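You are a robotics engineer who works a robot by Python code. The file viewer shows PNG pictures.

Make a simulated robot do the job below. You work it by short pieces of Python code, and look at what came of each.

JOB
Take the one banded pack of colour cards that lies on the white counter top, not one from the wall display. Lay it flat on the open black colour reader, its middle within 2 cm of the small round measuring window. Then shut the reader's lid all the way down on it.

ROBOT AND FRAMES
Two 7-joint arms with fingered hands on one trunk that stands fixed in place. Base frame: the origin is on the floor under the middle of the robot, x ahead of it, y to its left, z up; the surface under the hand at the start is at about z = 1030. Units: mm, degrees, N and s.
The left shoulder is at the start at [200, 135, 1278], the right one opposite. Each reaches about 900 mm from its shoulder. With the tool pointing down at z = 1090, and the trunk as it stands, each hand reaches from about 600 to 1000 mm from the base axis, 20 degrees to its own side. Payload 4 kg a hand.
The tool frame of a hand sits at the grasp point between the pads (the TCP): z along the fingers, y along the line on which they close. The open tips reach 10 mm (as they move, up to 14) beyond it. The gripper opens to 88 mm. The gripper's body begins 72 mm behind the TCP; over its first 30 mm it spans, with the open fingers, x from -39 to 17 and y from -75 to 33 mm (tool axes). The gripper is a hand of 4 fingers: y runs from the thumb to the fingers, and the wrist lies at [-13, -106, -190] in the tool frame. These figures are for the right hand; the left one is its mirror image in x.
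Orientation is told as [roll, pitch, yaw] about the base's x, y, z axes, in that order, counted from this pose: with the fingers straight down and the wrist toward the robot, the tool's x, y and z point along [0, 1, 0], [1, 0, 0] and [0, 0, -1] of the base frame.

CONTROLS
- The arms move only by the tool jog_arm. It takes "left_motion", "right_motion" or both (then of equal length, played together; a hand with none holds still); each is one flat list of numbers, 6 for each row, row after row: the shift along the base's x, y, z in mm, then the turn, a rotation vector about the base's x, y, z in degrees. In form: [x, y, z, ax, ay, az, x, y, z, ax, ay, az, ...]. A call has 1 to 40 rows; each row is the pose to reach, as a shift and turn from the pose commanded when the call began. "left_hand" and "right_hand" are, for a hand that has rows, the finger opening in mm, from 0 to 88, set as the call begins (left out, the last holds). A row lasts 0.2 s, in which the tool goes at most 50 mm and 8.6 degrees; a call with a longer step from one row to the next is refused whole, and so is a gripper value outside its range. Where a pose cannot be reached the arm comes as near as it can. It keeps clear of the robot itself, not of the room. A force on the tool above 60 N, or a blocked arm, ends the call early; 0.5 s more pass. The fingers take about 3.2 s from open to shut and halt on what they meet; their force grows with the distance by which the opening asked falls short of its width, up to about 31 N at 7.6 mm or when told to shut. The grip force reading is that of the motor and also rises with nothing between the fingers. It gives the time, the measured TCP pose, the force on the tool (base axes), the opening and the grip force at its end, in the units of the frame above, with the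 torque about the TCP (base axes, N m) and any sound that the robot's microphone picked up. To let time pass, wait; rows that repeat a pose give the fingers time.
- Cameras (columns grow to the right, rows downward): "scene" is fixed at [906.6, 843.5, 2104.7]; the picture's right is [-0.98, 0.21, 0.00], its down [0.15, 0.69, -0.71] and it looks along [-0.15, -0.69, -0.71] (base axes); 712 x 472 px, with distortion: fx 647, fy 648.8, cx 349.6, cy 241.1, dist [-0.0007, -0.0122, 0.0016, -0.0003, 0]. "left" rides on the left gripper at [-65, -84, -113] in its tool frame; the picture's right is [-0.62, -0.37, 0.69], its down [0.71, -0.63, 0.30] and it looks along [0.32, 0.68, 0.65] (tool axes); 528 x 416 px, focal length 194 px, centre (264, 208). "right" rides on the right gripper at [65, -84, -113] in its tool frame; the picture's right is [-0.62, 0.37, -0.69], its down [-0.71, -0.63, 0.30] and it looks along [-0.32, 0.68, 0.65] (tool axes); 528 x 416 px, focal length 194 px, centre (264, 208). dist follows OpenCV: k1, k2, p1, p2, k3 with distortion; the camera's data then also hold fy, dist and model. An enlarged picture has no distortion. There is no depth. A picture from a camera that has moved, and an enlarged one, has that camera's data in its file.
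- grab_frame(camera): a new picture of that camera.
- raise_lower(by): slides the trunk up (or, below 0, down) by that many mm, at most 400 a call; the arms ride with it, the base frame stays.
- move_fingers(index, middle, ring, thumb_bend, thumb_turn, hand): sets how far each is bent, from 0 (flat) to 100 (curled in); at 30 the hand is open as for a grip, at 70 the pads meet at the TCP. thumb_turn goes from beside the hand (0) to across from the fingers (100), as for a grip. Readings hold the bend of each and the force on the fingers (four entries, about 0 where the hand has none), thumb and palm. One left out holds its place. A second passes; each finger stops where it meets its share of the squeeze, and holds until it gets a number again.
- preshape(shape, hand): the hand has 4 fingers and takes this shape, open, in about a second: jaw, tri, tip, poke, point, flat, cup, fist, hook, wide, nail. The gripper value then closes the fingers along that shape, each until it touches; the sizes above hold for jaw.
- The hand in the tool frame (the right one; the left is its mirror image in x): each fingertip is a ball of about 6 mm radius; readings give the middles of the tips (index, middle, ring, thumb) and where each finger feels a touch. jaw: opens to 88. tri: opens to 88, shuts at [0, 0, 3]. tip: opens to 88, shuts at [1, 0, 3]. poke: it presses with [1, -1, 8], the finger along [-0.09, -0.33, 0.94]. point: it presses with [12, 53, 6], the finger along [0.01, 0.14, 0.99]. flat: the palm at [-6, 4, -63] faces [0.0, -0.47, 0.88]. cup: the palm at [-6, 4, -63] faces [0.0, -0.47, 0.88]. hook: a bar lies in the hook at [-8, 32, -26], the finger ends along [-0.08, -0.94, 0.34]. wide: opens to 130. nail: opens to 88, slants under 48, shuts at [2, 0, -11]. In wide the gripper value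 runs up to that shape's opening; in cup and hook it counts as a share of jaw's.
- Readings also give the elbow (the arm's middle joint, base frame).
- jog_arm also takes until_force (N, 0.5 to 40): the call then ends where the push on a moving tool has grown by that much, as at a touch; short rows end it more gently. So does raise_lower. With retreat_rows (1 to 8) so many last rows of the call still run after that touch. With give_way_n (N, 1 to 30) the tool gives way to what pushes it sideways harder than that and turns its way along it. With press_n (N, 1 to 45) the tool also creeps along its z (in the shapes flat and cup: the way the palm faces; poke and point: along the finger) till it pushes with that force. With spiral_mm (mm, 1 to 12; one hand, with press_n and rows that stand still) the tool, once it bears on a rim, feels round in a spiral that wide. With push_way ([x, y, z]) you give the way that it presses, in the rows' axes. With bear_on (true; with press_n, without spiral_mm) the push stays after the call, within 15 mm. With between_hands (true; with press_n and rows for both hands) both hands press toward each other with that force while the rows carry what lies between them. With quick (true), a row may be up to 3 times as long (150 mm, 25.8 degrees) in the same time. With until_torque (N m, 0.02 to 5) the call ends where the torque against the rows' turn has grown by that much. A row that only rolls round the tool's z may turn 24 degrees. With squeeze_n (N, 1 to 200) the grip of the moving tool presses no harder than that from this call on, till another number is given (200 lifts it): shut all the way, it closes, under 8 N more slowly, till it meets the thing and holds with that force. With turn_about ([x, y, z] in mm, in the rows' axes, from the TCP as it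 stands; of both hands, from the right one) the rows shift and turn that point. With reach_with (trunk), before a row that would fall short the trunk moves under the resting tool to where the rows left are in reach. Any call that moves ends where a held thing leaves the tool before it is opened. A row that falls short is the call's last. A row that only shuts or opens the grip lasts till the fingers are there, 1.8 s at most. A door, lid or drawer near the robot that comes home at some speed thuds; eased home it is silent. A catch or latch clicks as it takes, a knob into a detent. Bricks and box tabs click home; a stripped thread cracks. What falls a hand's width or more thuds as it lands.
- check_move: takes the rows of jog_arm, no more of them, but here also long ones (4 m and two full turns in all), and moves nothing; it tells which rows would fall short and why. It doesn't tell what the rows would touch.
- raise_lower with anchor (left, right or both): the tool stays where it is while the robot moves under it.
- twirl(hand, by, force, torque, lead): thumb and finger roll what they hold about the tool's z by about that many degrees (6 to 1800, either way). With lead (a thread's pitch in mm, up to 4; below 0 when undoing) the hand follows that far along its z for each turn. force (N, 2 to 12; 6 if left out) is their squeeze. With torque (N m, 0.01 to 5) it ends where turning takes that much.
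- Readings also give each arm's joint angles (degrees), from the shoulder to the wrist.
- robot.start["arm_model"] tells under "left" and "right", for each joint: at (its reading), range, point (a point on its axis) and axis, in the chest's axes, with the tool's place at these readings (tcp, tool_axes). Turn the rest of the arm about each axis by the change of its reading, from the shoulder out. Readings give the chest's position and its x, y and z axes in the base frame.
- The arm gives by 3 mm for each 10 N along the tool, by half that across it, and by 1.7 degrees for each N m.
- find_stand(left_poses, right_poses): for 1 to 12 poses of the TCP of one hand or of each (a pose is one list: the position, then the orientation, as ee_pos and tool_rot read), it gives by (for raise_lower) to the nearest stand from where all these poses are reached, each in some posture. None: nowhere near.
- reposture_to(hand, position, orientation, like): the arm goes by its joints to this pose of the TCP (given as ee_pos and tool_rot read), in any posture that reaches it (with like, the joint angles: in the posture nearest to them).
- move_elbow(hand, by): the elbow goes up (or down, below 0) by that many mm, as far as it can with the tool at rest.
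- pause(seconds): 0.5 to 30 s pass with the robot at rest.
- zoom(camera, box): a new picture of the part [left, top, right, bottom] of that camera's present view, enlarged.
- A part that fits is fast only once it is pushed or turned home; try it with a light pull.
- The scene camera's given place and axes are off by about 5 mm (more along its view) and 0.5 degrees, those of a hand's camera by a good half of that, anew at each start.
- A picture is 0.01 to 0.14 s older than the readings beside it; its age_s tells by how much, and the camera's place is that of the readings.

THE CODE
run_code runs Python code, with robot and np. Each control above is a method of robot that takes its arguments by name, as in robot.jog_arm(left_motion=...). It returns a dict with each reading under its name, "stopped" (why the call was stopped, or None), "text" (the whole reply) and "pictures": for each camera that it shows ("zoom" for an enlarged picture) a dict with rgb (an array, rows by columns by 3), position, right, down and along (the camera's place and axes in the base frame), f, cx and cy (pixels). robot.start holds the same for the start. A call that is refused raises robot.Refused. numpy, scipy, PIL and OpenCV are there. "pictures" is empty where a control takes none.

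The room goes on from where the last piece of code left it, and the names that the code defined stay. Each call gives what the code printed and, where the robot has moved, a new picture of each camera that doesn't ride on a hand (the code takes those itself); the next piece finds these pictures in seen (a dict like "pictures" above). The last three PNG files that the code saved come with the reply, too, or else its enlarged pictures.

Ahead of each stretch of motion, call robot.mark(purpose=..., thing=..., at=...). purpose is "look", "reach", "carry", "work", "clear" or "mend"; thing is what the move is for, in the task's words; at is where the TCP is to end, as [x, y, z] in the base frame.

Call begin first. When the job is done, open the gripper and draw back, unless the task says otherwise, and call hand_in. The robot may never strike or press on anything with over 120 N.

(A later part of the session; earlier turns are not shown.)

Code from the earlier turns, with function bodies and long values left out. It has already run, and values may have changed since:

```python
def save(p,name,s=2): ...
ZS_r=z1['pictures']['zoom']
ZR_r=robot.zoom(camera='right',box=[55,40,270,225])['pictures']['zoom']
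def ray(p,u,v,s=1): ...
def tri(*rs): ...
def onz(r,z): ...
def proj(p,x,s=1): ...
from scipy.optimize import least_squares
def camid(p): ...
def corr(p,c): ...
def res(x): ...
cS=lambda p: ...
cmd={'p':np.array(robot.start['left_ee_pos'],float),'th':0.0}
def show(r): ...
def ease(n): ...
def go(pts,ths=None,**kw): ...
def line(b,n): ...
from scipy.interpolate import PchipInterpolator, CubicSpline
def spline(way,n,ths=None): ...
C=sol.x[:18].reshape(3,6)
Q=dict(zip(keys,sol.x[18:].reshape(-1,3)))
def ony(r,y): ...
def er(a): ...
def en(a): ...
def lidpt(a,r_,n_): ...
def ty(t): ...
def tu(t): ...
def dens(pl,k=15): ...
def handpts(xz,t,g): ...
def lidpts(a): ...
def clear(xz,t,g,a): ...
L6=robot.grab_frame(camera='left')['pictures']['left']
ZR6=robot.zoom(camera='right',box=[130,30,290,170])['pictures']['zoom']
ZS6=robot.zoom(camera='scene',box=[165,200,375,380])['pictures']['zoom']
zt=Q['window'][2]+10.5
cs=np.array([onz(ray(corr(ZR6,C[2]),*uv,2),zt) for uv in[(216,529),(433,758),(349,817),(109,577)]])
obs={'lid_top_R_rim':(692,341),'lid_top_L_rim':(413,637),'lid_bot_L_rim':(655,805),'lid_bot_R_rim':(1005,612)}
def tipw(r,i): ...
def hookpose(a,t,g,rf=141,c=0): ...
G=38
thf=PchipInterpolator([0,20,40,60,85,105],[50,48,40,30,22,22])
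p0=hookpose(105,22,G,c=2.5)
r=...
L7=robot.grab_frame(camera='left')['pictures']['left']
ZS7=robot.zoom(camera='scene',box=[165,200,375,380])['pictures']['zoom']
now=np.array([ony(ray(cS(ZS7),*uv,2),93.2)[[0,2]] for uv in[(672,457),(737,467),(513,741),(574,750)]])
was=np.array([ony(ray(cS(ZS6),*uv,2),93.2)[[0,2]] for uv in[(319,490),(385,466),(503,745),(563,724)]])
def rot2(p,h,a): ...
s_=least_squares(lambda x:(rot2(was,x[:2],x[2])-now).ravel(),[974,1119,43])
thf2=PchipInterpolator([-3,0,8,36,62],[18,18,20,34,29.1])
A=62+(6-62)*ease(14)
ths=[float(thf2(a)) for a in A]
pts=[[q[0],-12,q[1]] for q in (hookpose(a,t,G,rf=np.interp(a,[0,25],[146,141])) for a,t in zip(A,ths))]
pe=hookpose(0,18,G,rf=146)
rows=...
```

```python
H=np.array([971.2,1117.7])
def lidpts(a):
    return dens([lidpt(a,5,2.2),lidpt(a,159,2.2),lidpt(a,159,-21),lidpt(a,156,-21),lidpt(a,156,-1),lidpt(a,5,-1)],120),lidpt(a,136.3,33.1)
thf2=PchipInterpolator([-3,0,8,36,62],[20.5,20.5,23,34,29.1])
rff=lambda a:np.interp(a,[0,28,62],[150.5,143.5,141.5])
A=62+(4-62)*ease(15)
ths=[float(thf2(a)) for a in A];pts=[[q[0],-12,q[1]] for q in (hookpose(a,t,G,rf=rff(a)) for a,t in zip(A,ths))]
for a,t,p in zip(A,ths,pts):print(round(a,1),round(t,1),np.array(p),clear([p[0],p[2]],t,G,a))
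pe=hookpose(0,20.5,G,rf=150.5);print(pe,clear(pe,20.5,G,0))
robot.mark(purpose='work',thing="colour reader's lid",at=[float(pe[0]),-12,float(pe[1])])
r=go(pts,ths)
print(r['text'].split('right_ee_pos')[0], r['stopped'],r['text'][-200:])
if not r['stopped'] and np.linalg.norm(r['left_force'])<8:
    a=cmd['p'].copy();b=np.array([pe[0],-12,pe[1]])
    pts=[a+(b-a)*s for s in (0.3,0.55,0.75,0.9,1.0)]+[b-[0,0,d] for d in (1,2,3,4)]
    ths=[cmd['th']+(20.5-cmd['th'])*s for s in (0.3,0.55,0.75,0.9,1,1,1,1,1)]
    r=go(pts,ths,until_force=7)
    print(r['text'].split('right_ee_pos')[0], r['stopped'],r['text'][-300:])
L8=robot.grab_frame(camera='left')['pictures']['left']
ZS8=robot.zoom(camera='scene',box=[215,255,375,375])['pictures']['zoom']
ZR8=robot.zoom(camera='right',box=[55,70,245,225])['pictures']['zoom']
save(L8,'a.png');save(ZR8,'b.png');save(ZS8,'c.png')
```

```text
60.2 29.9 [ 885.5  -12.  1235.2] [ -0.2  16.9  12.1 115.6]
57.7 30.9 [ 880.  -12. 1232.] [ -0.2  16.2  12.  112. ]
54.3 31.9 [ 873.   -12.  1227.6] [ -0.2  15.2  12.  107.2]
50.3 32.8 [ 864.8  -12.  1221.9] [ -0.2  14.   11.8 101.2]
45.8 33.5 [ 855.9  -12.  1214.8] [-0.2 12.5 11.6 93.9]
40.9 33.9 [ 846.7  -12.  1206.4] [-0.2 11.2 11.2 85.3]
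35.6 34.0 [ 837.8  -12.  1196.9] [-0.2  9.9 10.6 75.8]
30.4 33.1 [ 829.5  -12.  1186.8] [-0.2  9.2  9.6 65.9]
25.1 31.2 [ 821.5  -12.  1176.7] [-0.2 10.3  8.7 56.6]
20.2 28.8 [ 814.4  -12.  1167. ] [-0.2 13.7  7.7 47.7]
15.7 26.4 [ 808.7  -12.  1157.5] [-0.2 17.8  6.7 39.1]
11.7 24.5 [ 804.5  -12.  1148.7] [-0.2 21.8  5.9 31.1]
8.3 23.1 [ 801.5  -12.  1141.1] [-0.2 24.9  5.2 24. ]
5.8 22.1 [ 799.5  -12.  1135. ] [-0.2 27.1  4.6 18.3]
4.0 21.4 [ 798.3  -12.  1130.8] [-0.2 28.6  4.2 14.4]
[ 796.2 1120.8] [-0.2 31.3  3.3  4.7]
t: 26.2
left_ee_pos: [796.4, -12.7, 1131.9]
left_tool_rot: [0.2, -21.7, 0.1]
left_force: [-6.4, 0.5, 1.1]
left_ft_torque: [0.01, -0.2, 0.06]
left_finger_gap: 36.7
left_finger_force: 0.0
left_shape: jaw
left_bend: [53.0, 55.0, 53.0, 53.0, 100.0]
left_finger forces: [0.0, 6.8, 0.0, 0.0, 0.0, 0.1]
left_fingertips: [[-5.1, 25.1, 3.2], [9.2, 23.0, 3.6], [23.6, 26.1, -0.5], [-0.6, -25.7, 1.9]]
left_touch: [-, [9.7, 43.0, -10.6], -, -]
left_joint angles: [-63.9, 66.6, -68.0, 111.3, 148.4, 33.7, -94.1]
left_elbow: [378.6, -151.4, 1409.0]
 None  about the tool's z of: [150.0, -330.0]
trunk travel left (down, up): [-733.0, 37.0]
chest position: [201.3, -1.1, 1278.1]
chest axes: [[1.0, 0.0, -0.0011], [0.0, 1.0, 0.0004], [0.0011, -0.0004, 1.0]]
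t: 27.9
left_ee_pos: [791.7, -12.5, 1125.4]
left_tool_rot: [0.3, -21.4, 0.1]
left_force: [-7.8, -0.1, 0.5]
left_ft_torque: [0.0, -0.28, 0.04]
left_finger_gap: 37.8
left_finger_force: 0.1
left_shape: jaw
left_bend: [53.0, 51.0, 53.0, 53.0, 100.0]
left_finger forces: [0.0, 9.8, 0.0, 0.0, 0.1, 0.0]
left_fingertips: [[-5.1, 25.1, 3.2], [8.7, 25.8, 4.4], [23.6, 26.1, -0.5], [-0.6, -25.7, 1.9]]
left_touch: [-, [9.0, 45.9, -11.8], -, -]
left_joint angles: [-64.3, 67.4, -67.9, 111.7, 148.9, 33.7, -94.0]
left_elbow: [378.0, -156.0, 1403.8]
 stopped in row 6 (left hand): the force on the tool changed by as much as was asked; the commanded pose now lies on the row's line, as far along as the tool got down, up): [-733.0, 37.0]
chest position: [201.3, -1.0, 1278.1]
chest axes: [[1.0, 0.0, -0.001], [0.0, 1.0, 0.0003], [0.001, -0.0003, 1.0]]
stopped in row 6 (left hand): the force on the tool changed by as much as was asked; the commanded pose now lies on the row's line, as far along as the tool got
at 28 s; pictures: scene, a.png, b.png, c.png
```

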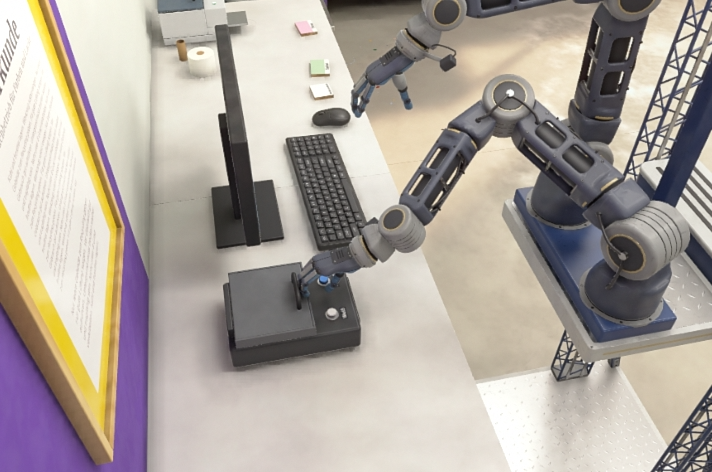

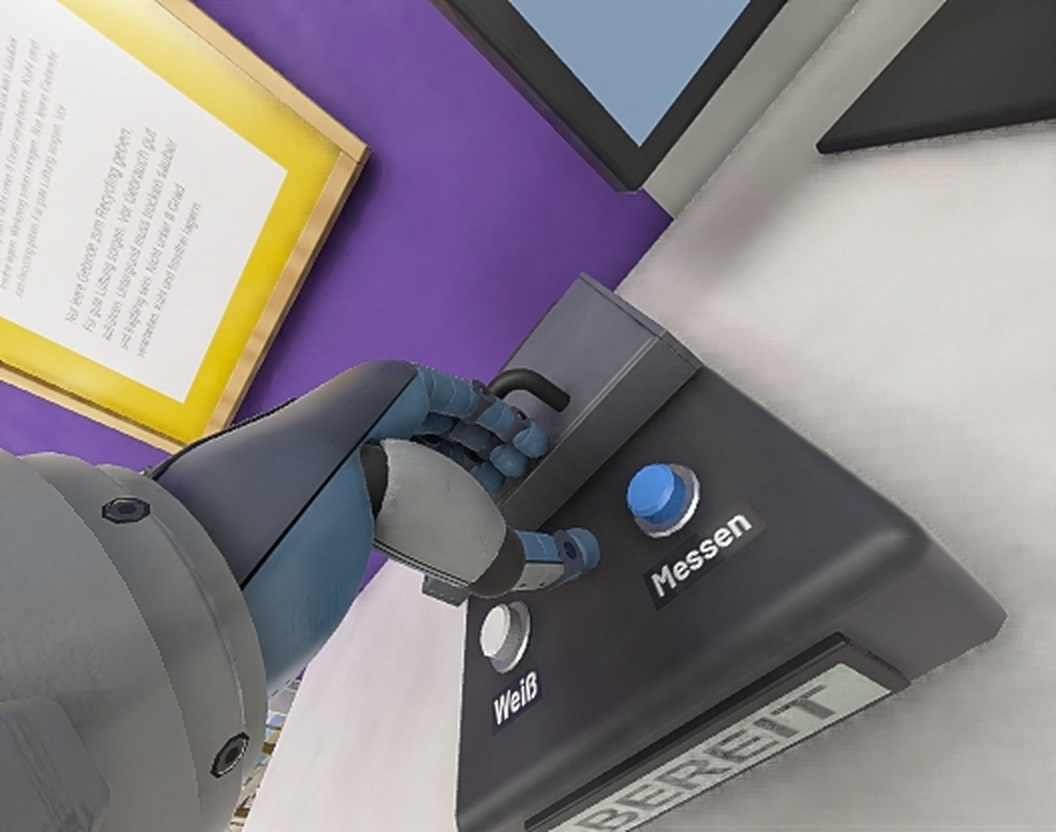

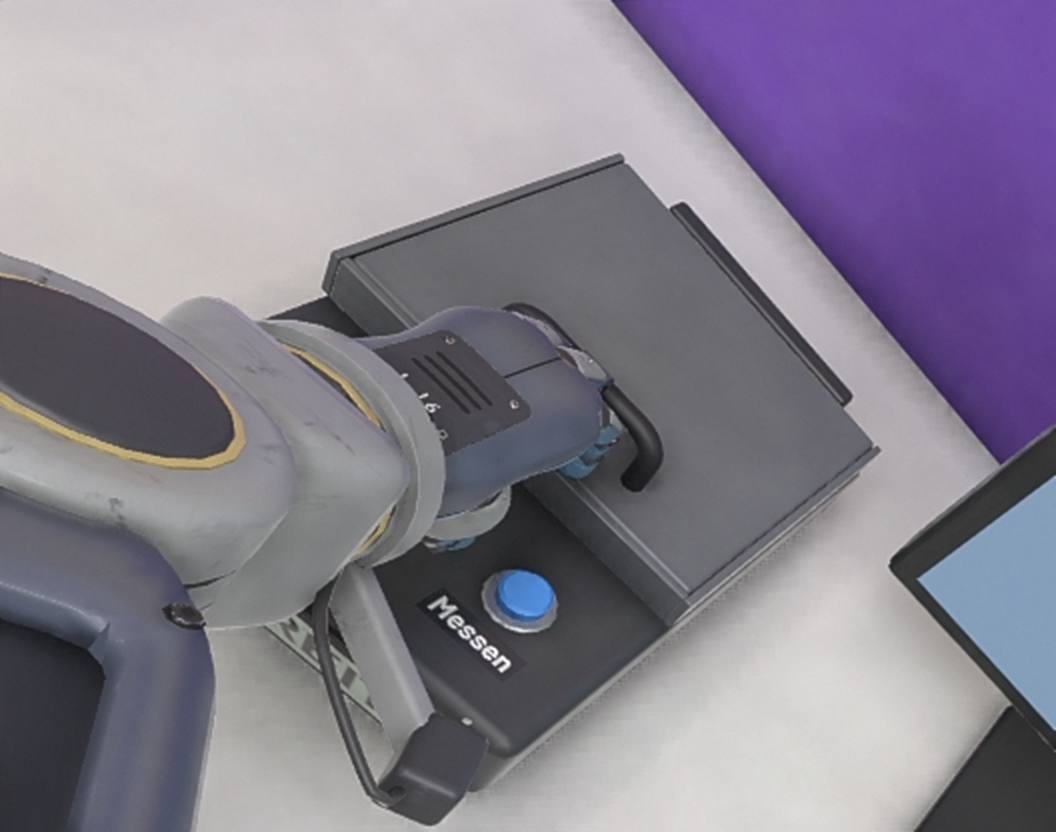

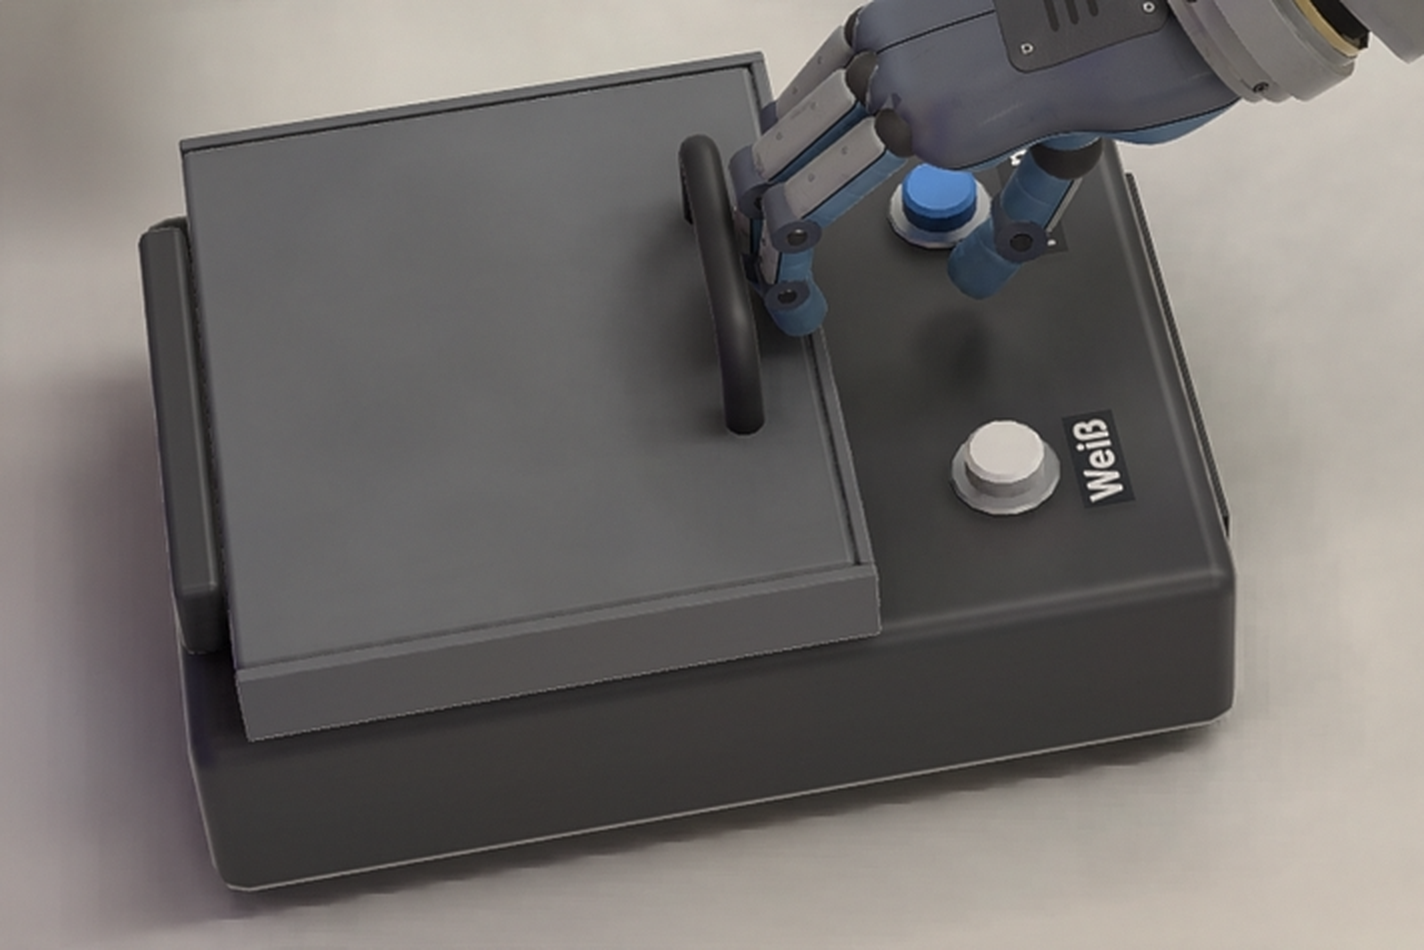

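```python
c=np.array([ony(ray(cS(ZS8),*uv,2),93.2)[[0,2]] for uv in[(877,573),(880,633),(238,683),(250,741)]])
print(c, np.degrees(np.arctan2(c[0,1]-c[2,1],c[2,0]-c[0,0])),np.degrees(np.arctan2(c[1,1]-c[3,1],c[3,0]-c[1,0])))
print('white',onz(ray(cS(ZS8),1006,448,2),Q['white'][2]),onz(ray(cS(ZS_r),520,295),Q['white'][2]))
ZL8=robot.zoom(camera='left',box=[270,140,390,260])['pictures']['zoom']
ZS8b=robot.zoom(camera='scene',box=[225,300,335,370])['pictures']['zoom']
save(ZL8,'a.png');save(ZS8b,'b.png')
```

```text
[[ 811.1 1119.6]
 [ 811.1 1095.7]
 [ 964.9 1117.5]
 [ 964.8 1094.2]] 0.7817336764303305 0.5635490536695407
white [ 771.3   49.3 1104.2] [ 771.2   50.2 1104.2]
at 28 s; pictures: a.png, b.png
```

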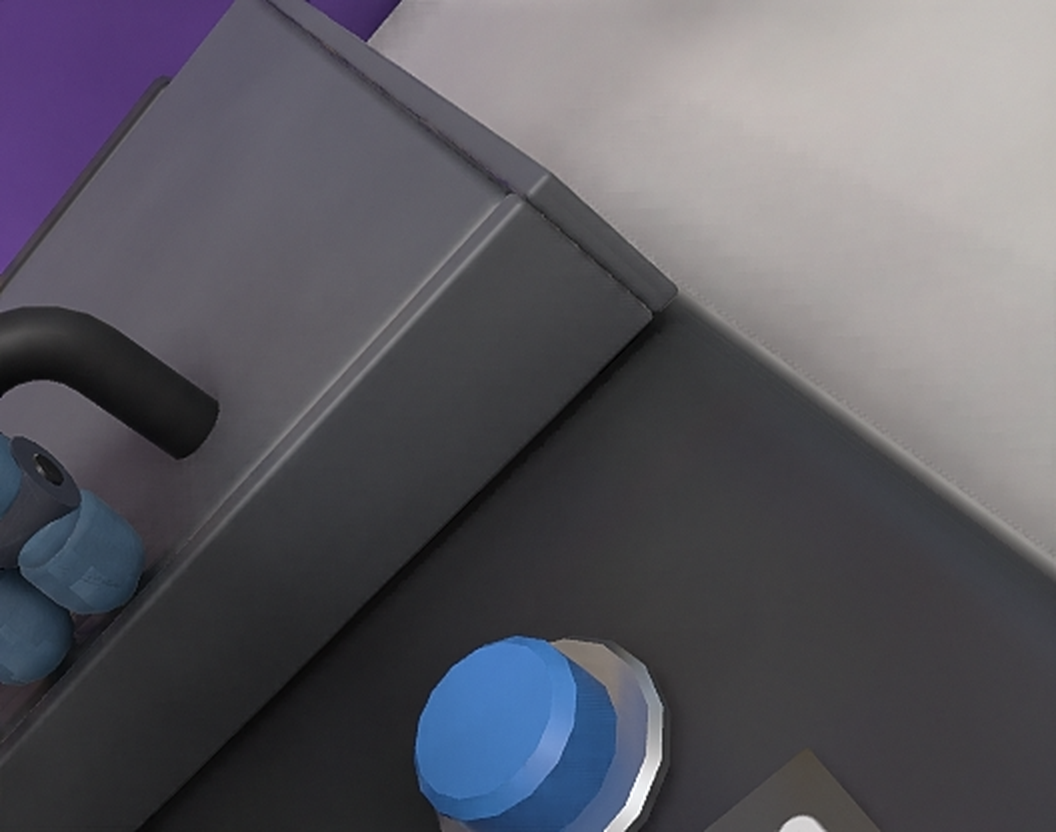

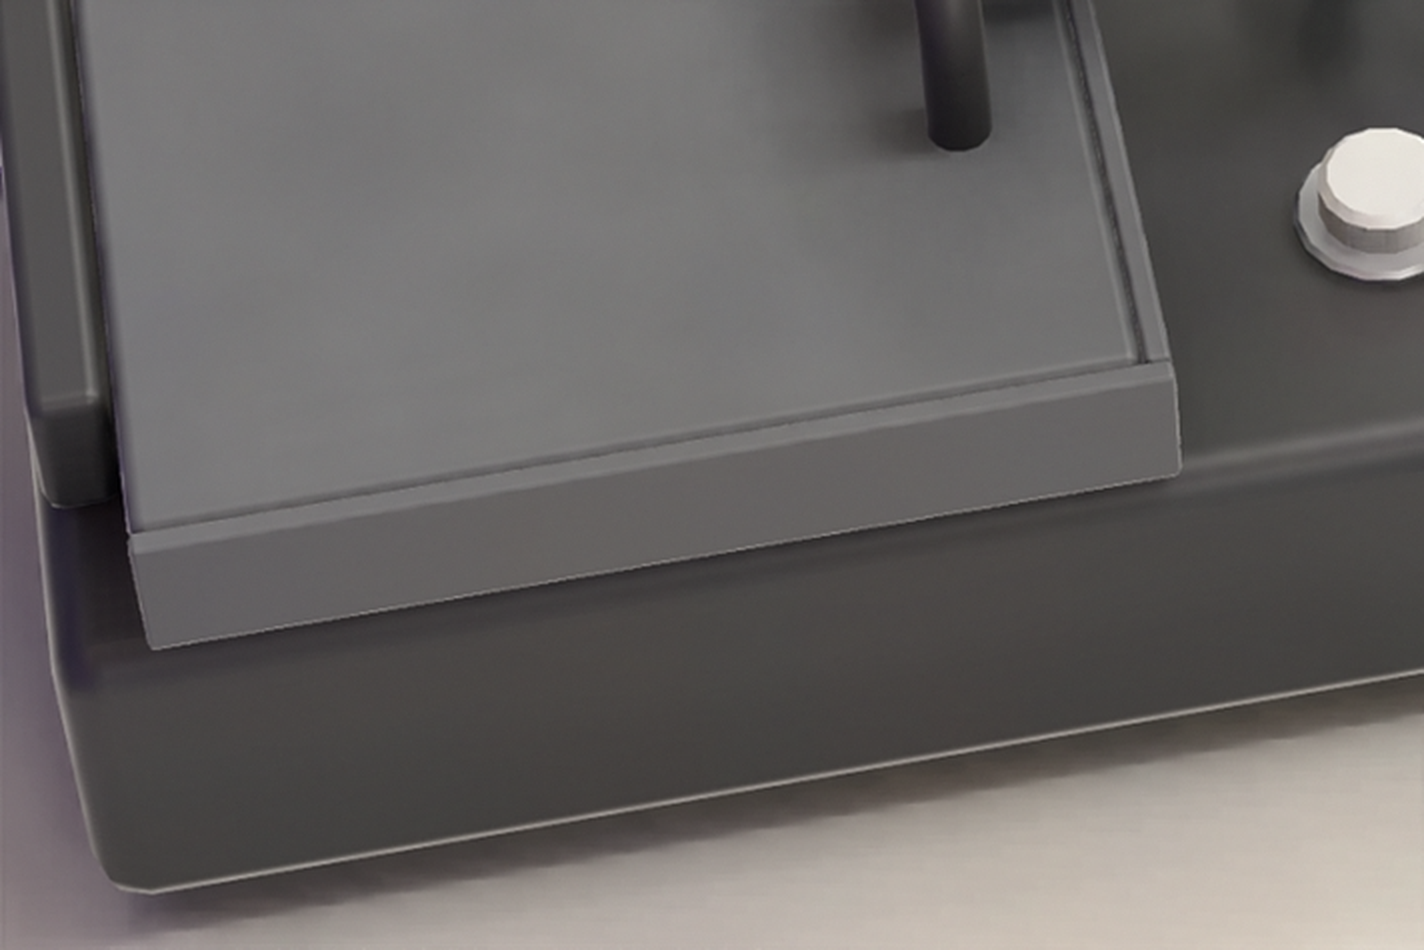

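```python
g=ZS8b['rgb'].astype(float).mean(2)
def trace(u0,v0,u1,v1,kind):
    out=[]
    for u in range(u0,u1,4):
        v=int(round(v0+(v1-v0)*(u-u0)/(u1-u0)));col=g[v-4:v+5,u]
        if kind=='ridge':
            i=np.argmax(col[1:-1]-0.5*(col[2:]+col[:-2]))+1;vv=v-4+i
        else:
            i=np.argmin(np.diff(col));vv=v-4+i+0.5
        out.append(ony(ray(cS(ZS8b),u,vv),93.2)[[0,2]])
    out=np.array(out);k=np.polyfit(out[:,0],out[:,1],1);return -np.degrees(np.arctan(k[0])),np.polyval(k,[811,965]),np.std(out[:,1]-np.polyval(k,out[:,0]))
print(trace(85,323,580,239,'edge'));print(trace(90,444,700,337,'ridge'))
w=was;print(np.degrees(np.arctan2(w[1,1]-w[3,1],w[3,0]-w[1,0])))
print([tipw(r,i) for i in range(4)])
```

```text
(np.float64(0.4515619738382719), array([1095.5, 1094.3]), np.float64(0.15629209744172792))
(np.float64(0.43244713443411115), array([1035.1, 1034. ]), np.float64(0.1593215172684609))
105.16724631137431
[array([ 816.2,  -17.6, 1131.6]), array([ 817.3,   -3.8, 1130.7]), array([ 815.8,   11.1, 1135.4]), array([ 768.5,  -13.1, 1114.3])]
at 28 s; pictures: none, as the robot has not moved
```

```python
robot.mark(purpose='clear',thing="colour reader's lid",at=[720,60,1290])
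p=cmd['p'].copy()
r=go([p+[-4,0,-0.3],p+[-10,0,0.5],p+[-17,0,8],p+[-24,1,22]])
print(r['left_ee_pos'],r['left_force'],r['left_finger forces'],r['stopped'])
pts,ths=spline([[750,10,1200],[720,60,1290]],7,[14,5])
r=go(pts,ths,left_hand=88)
print(r['text'].split('right_ee_pos')[0], r['stopped'])
ZS8b=robot.zoom(camera='scene',box=[225,300,335,370])['pictures']['zoom']
g=ZS8b['rgb'].astype(float).mean(2)
print(trace(85,323,580,239,'edge'));print(trace(90,444,700,337,'ridge'))
ZS9=robot.zoom(camera='scene',box=[215,255,375,375])['pictures']['zoom']
L9=robot.grab_frame(camera='left')['pictures']['left']
save(ZS9,'a.png');save(L9,'b.png')
```

```text
[770.3, -8.5, 1148.5] [0.2, -0.6, -0.3] [0.0, 0.0, 0.1, 0.0, 0.0, 0.1] None
t: 31.0
left_ee_pos: [723.9, 60.7, 1290.9]
left_tool_rot: [-0.1, -4.1, 0.0]
left_force: [-0.3, 1.2, 0.1]
left_ft_torque: [0.01, 0.01, 0.0]
left_finger_gap: 81.2
left_finger_force: 0.1
left_shape: jaw
left_bend: [30.0, 30.0, 30.0, 33.0, 98.0]
left_finger forces: [0.0, 0.0, 0.1, 0.0, 0.0, 0.0]
left_fingertips: [[-6.3, 49.6, 1.3], [8.9, 50.0, 3.3], [22.8, 49.8, 0.9], [0.7, -50.5, 1.0]]
left_joint angles: [-64.8, 32.2, -75.4, 109.8, 65.6, 30.9, -45.8]
left_elbow: [314.0, -31.4, 1578.1]
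 None
(np.float64(0.4215250945165145), array([1095.5, 1094.3]), np.float64(0.15794584042942955))
(np.float64(0.4413802485610996), array([1035.2, 1034. ]), np.float64(0.15683872688095477))
at 33 s; pictures: scene, a.png, b.png
```

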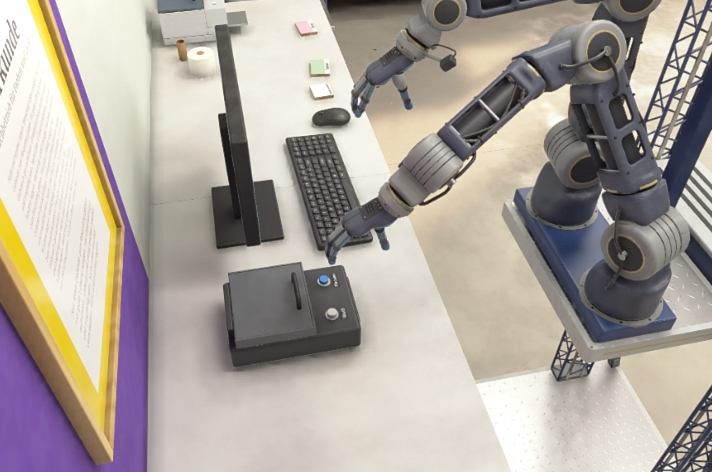

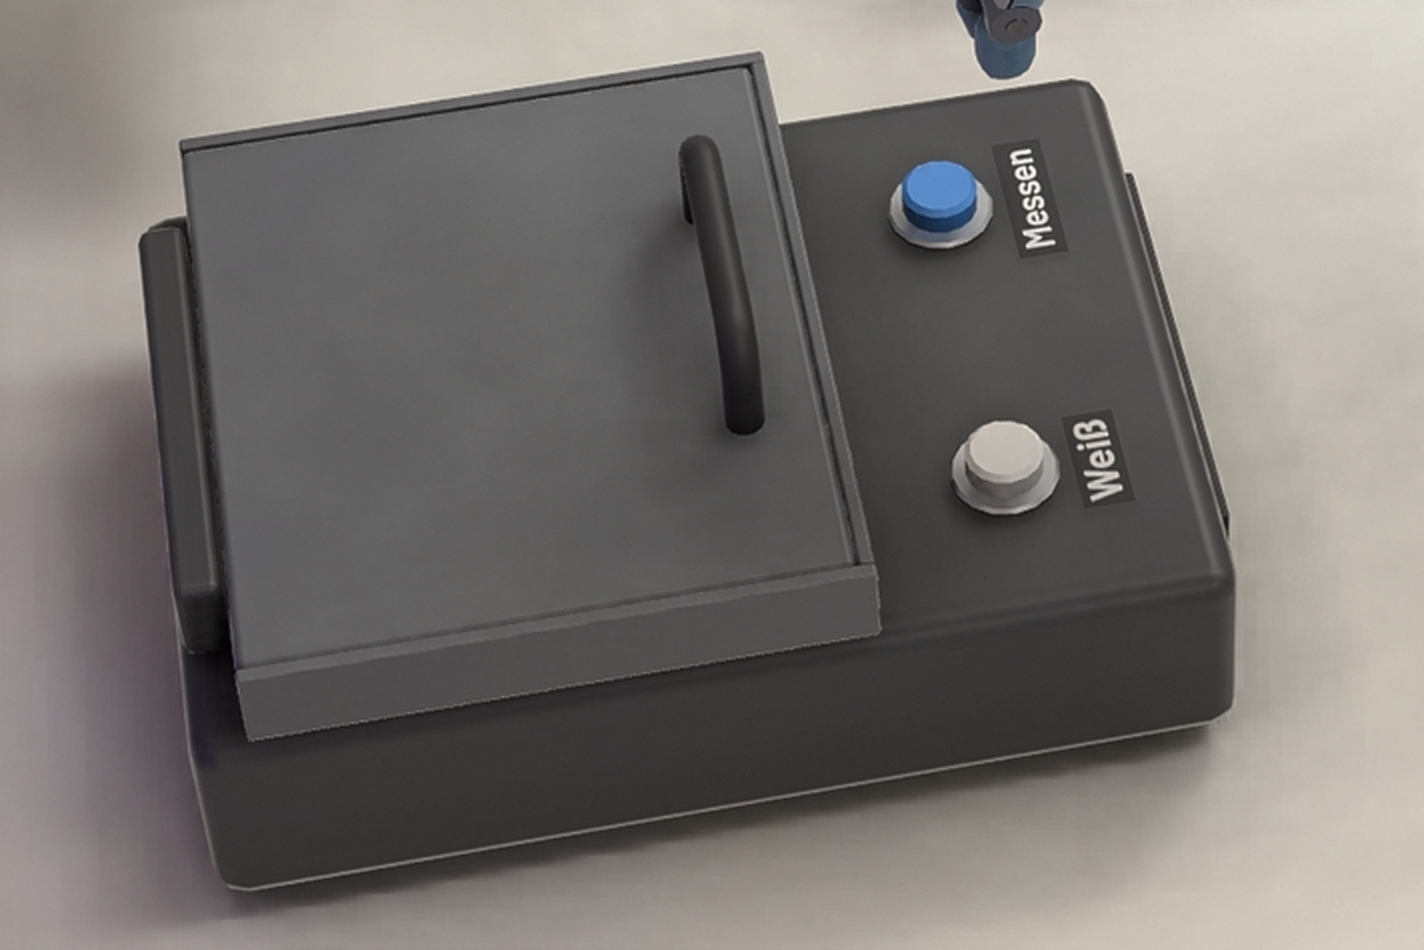

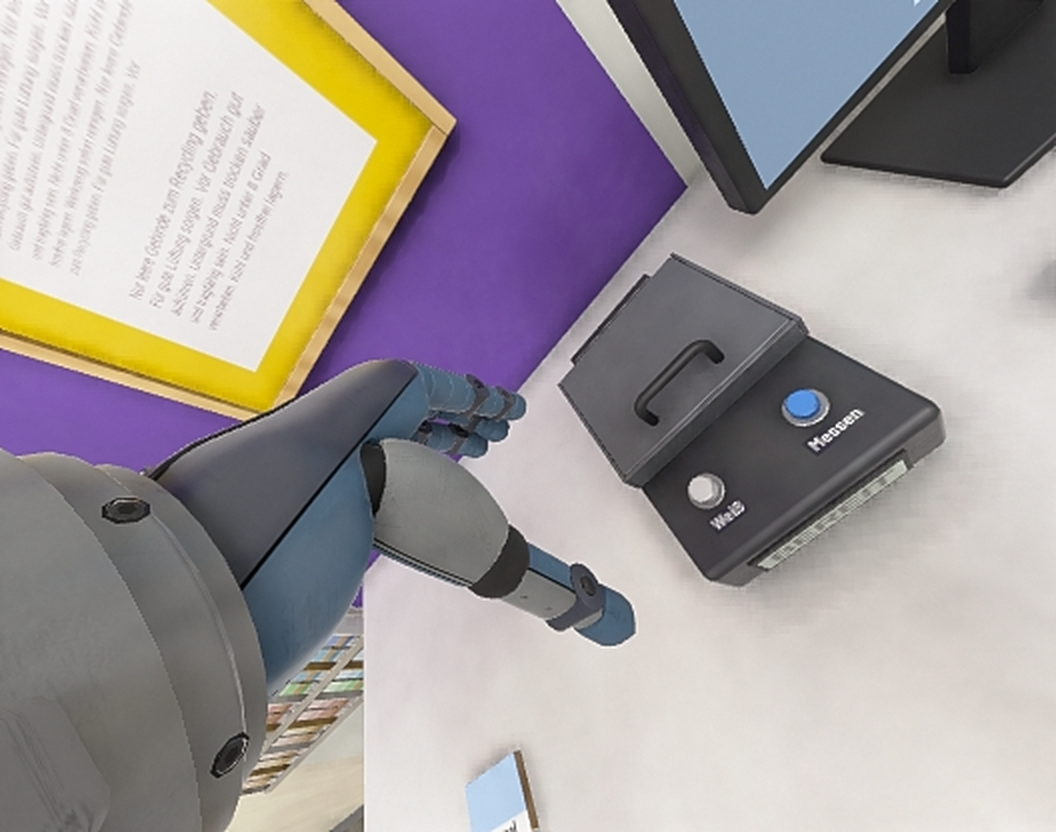

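Request:
hand_in()

```text
Handed in.
```

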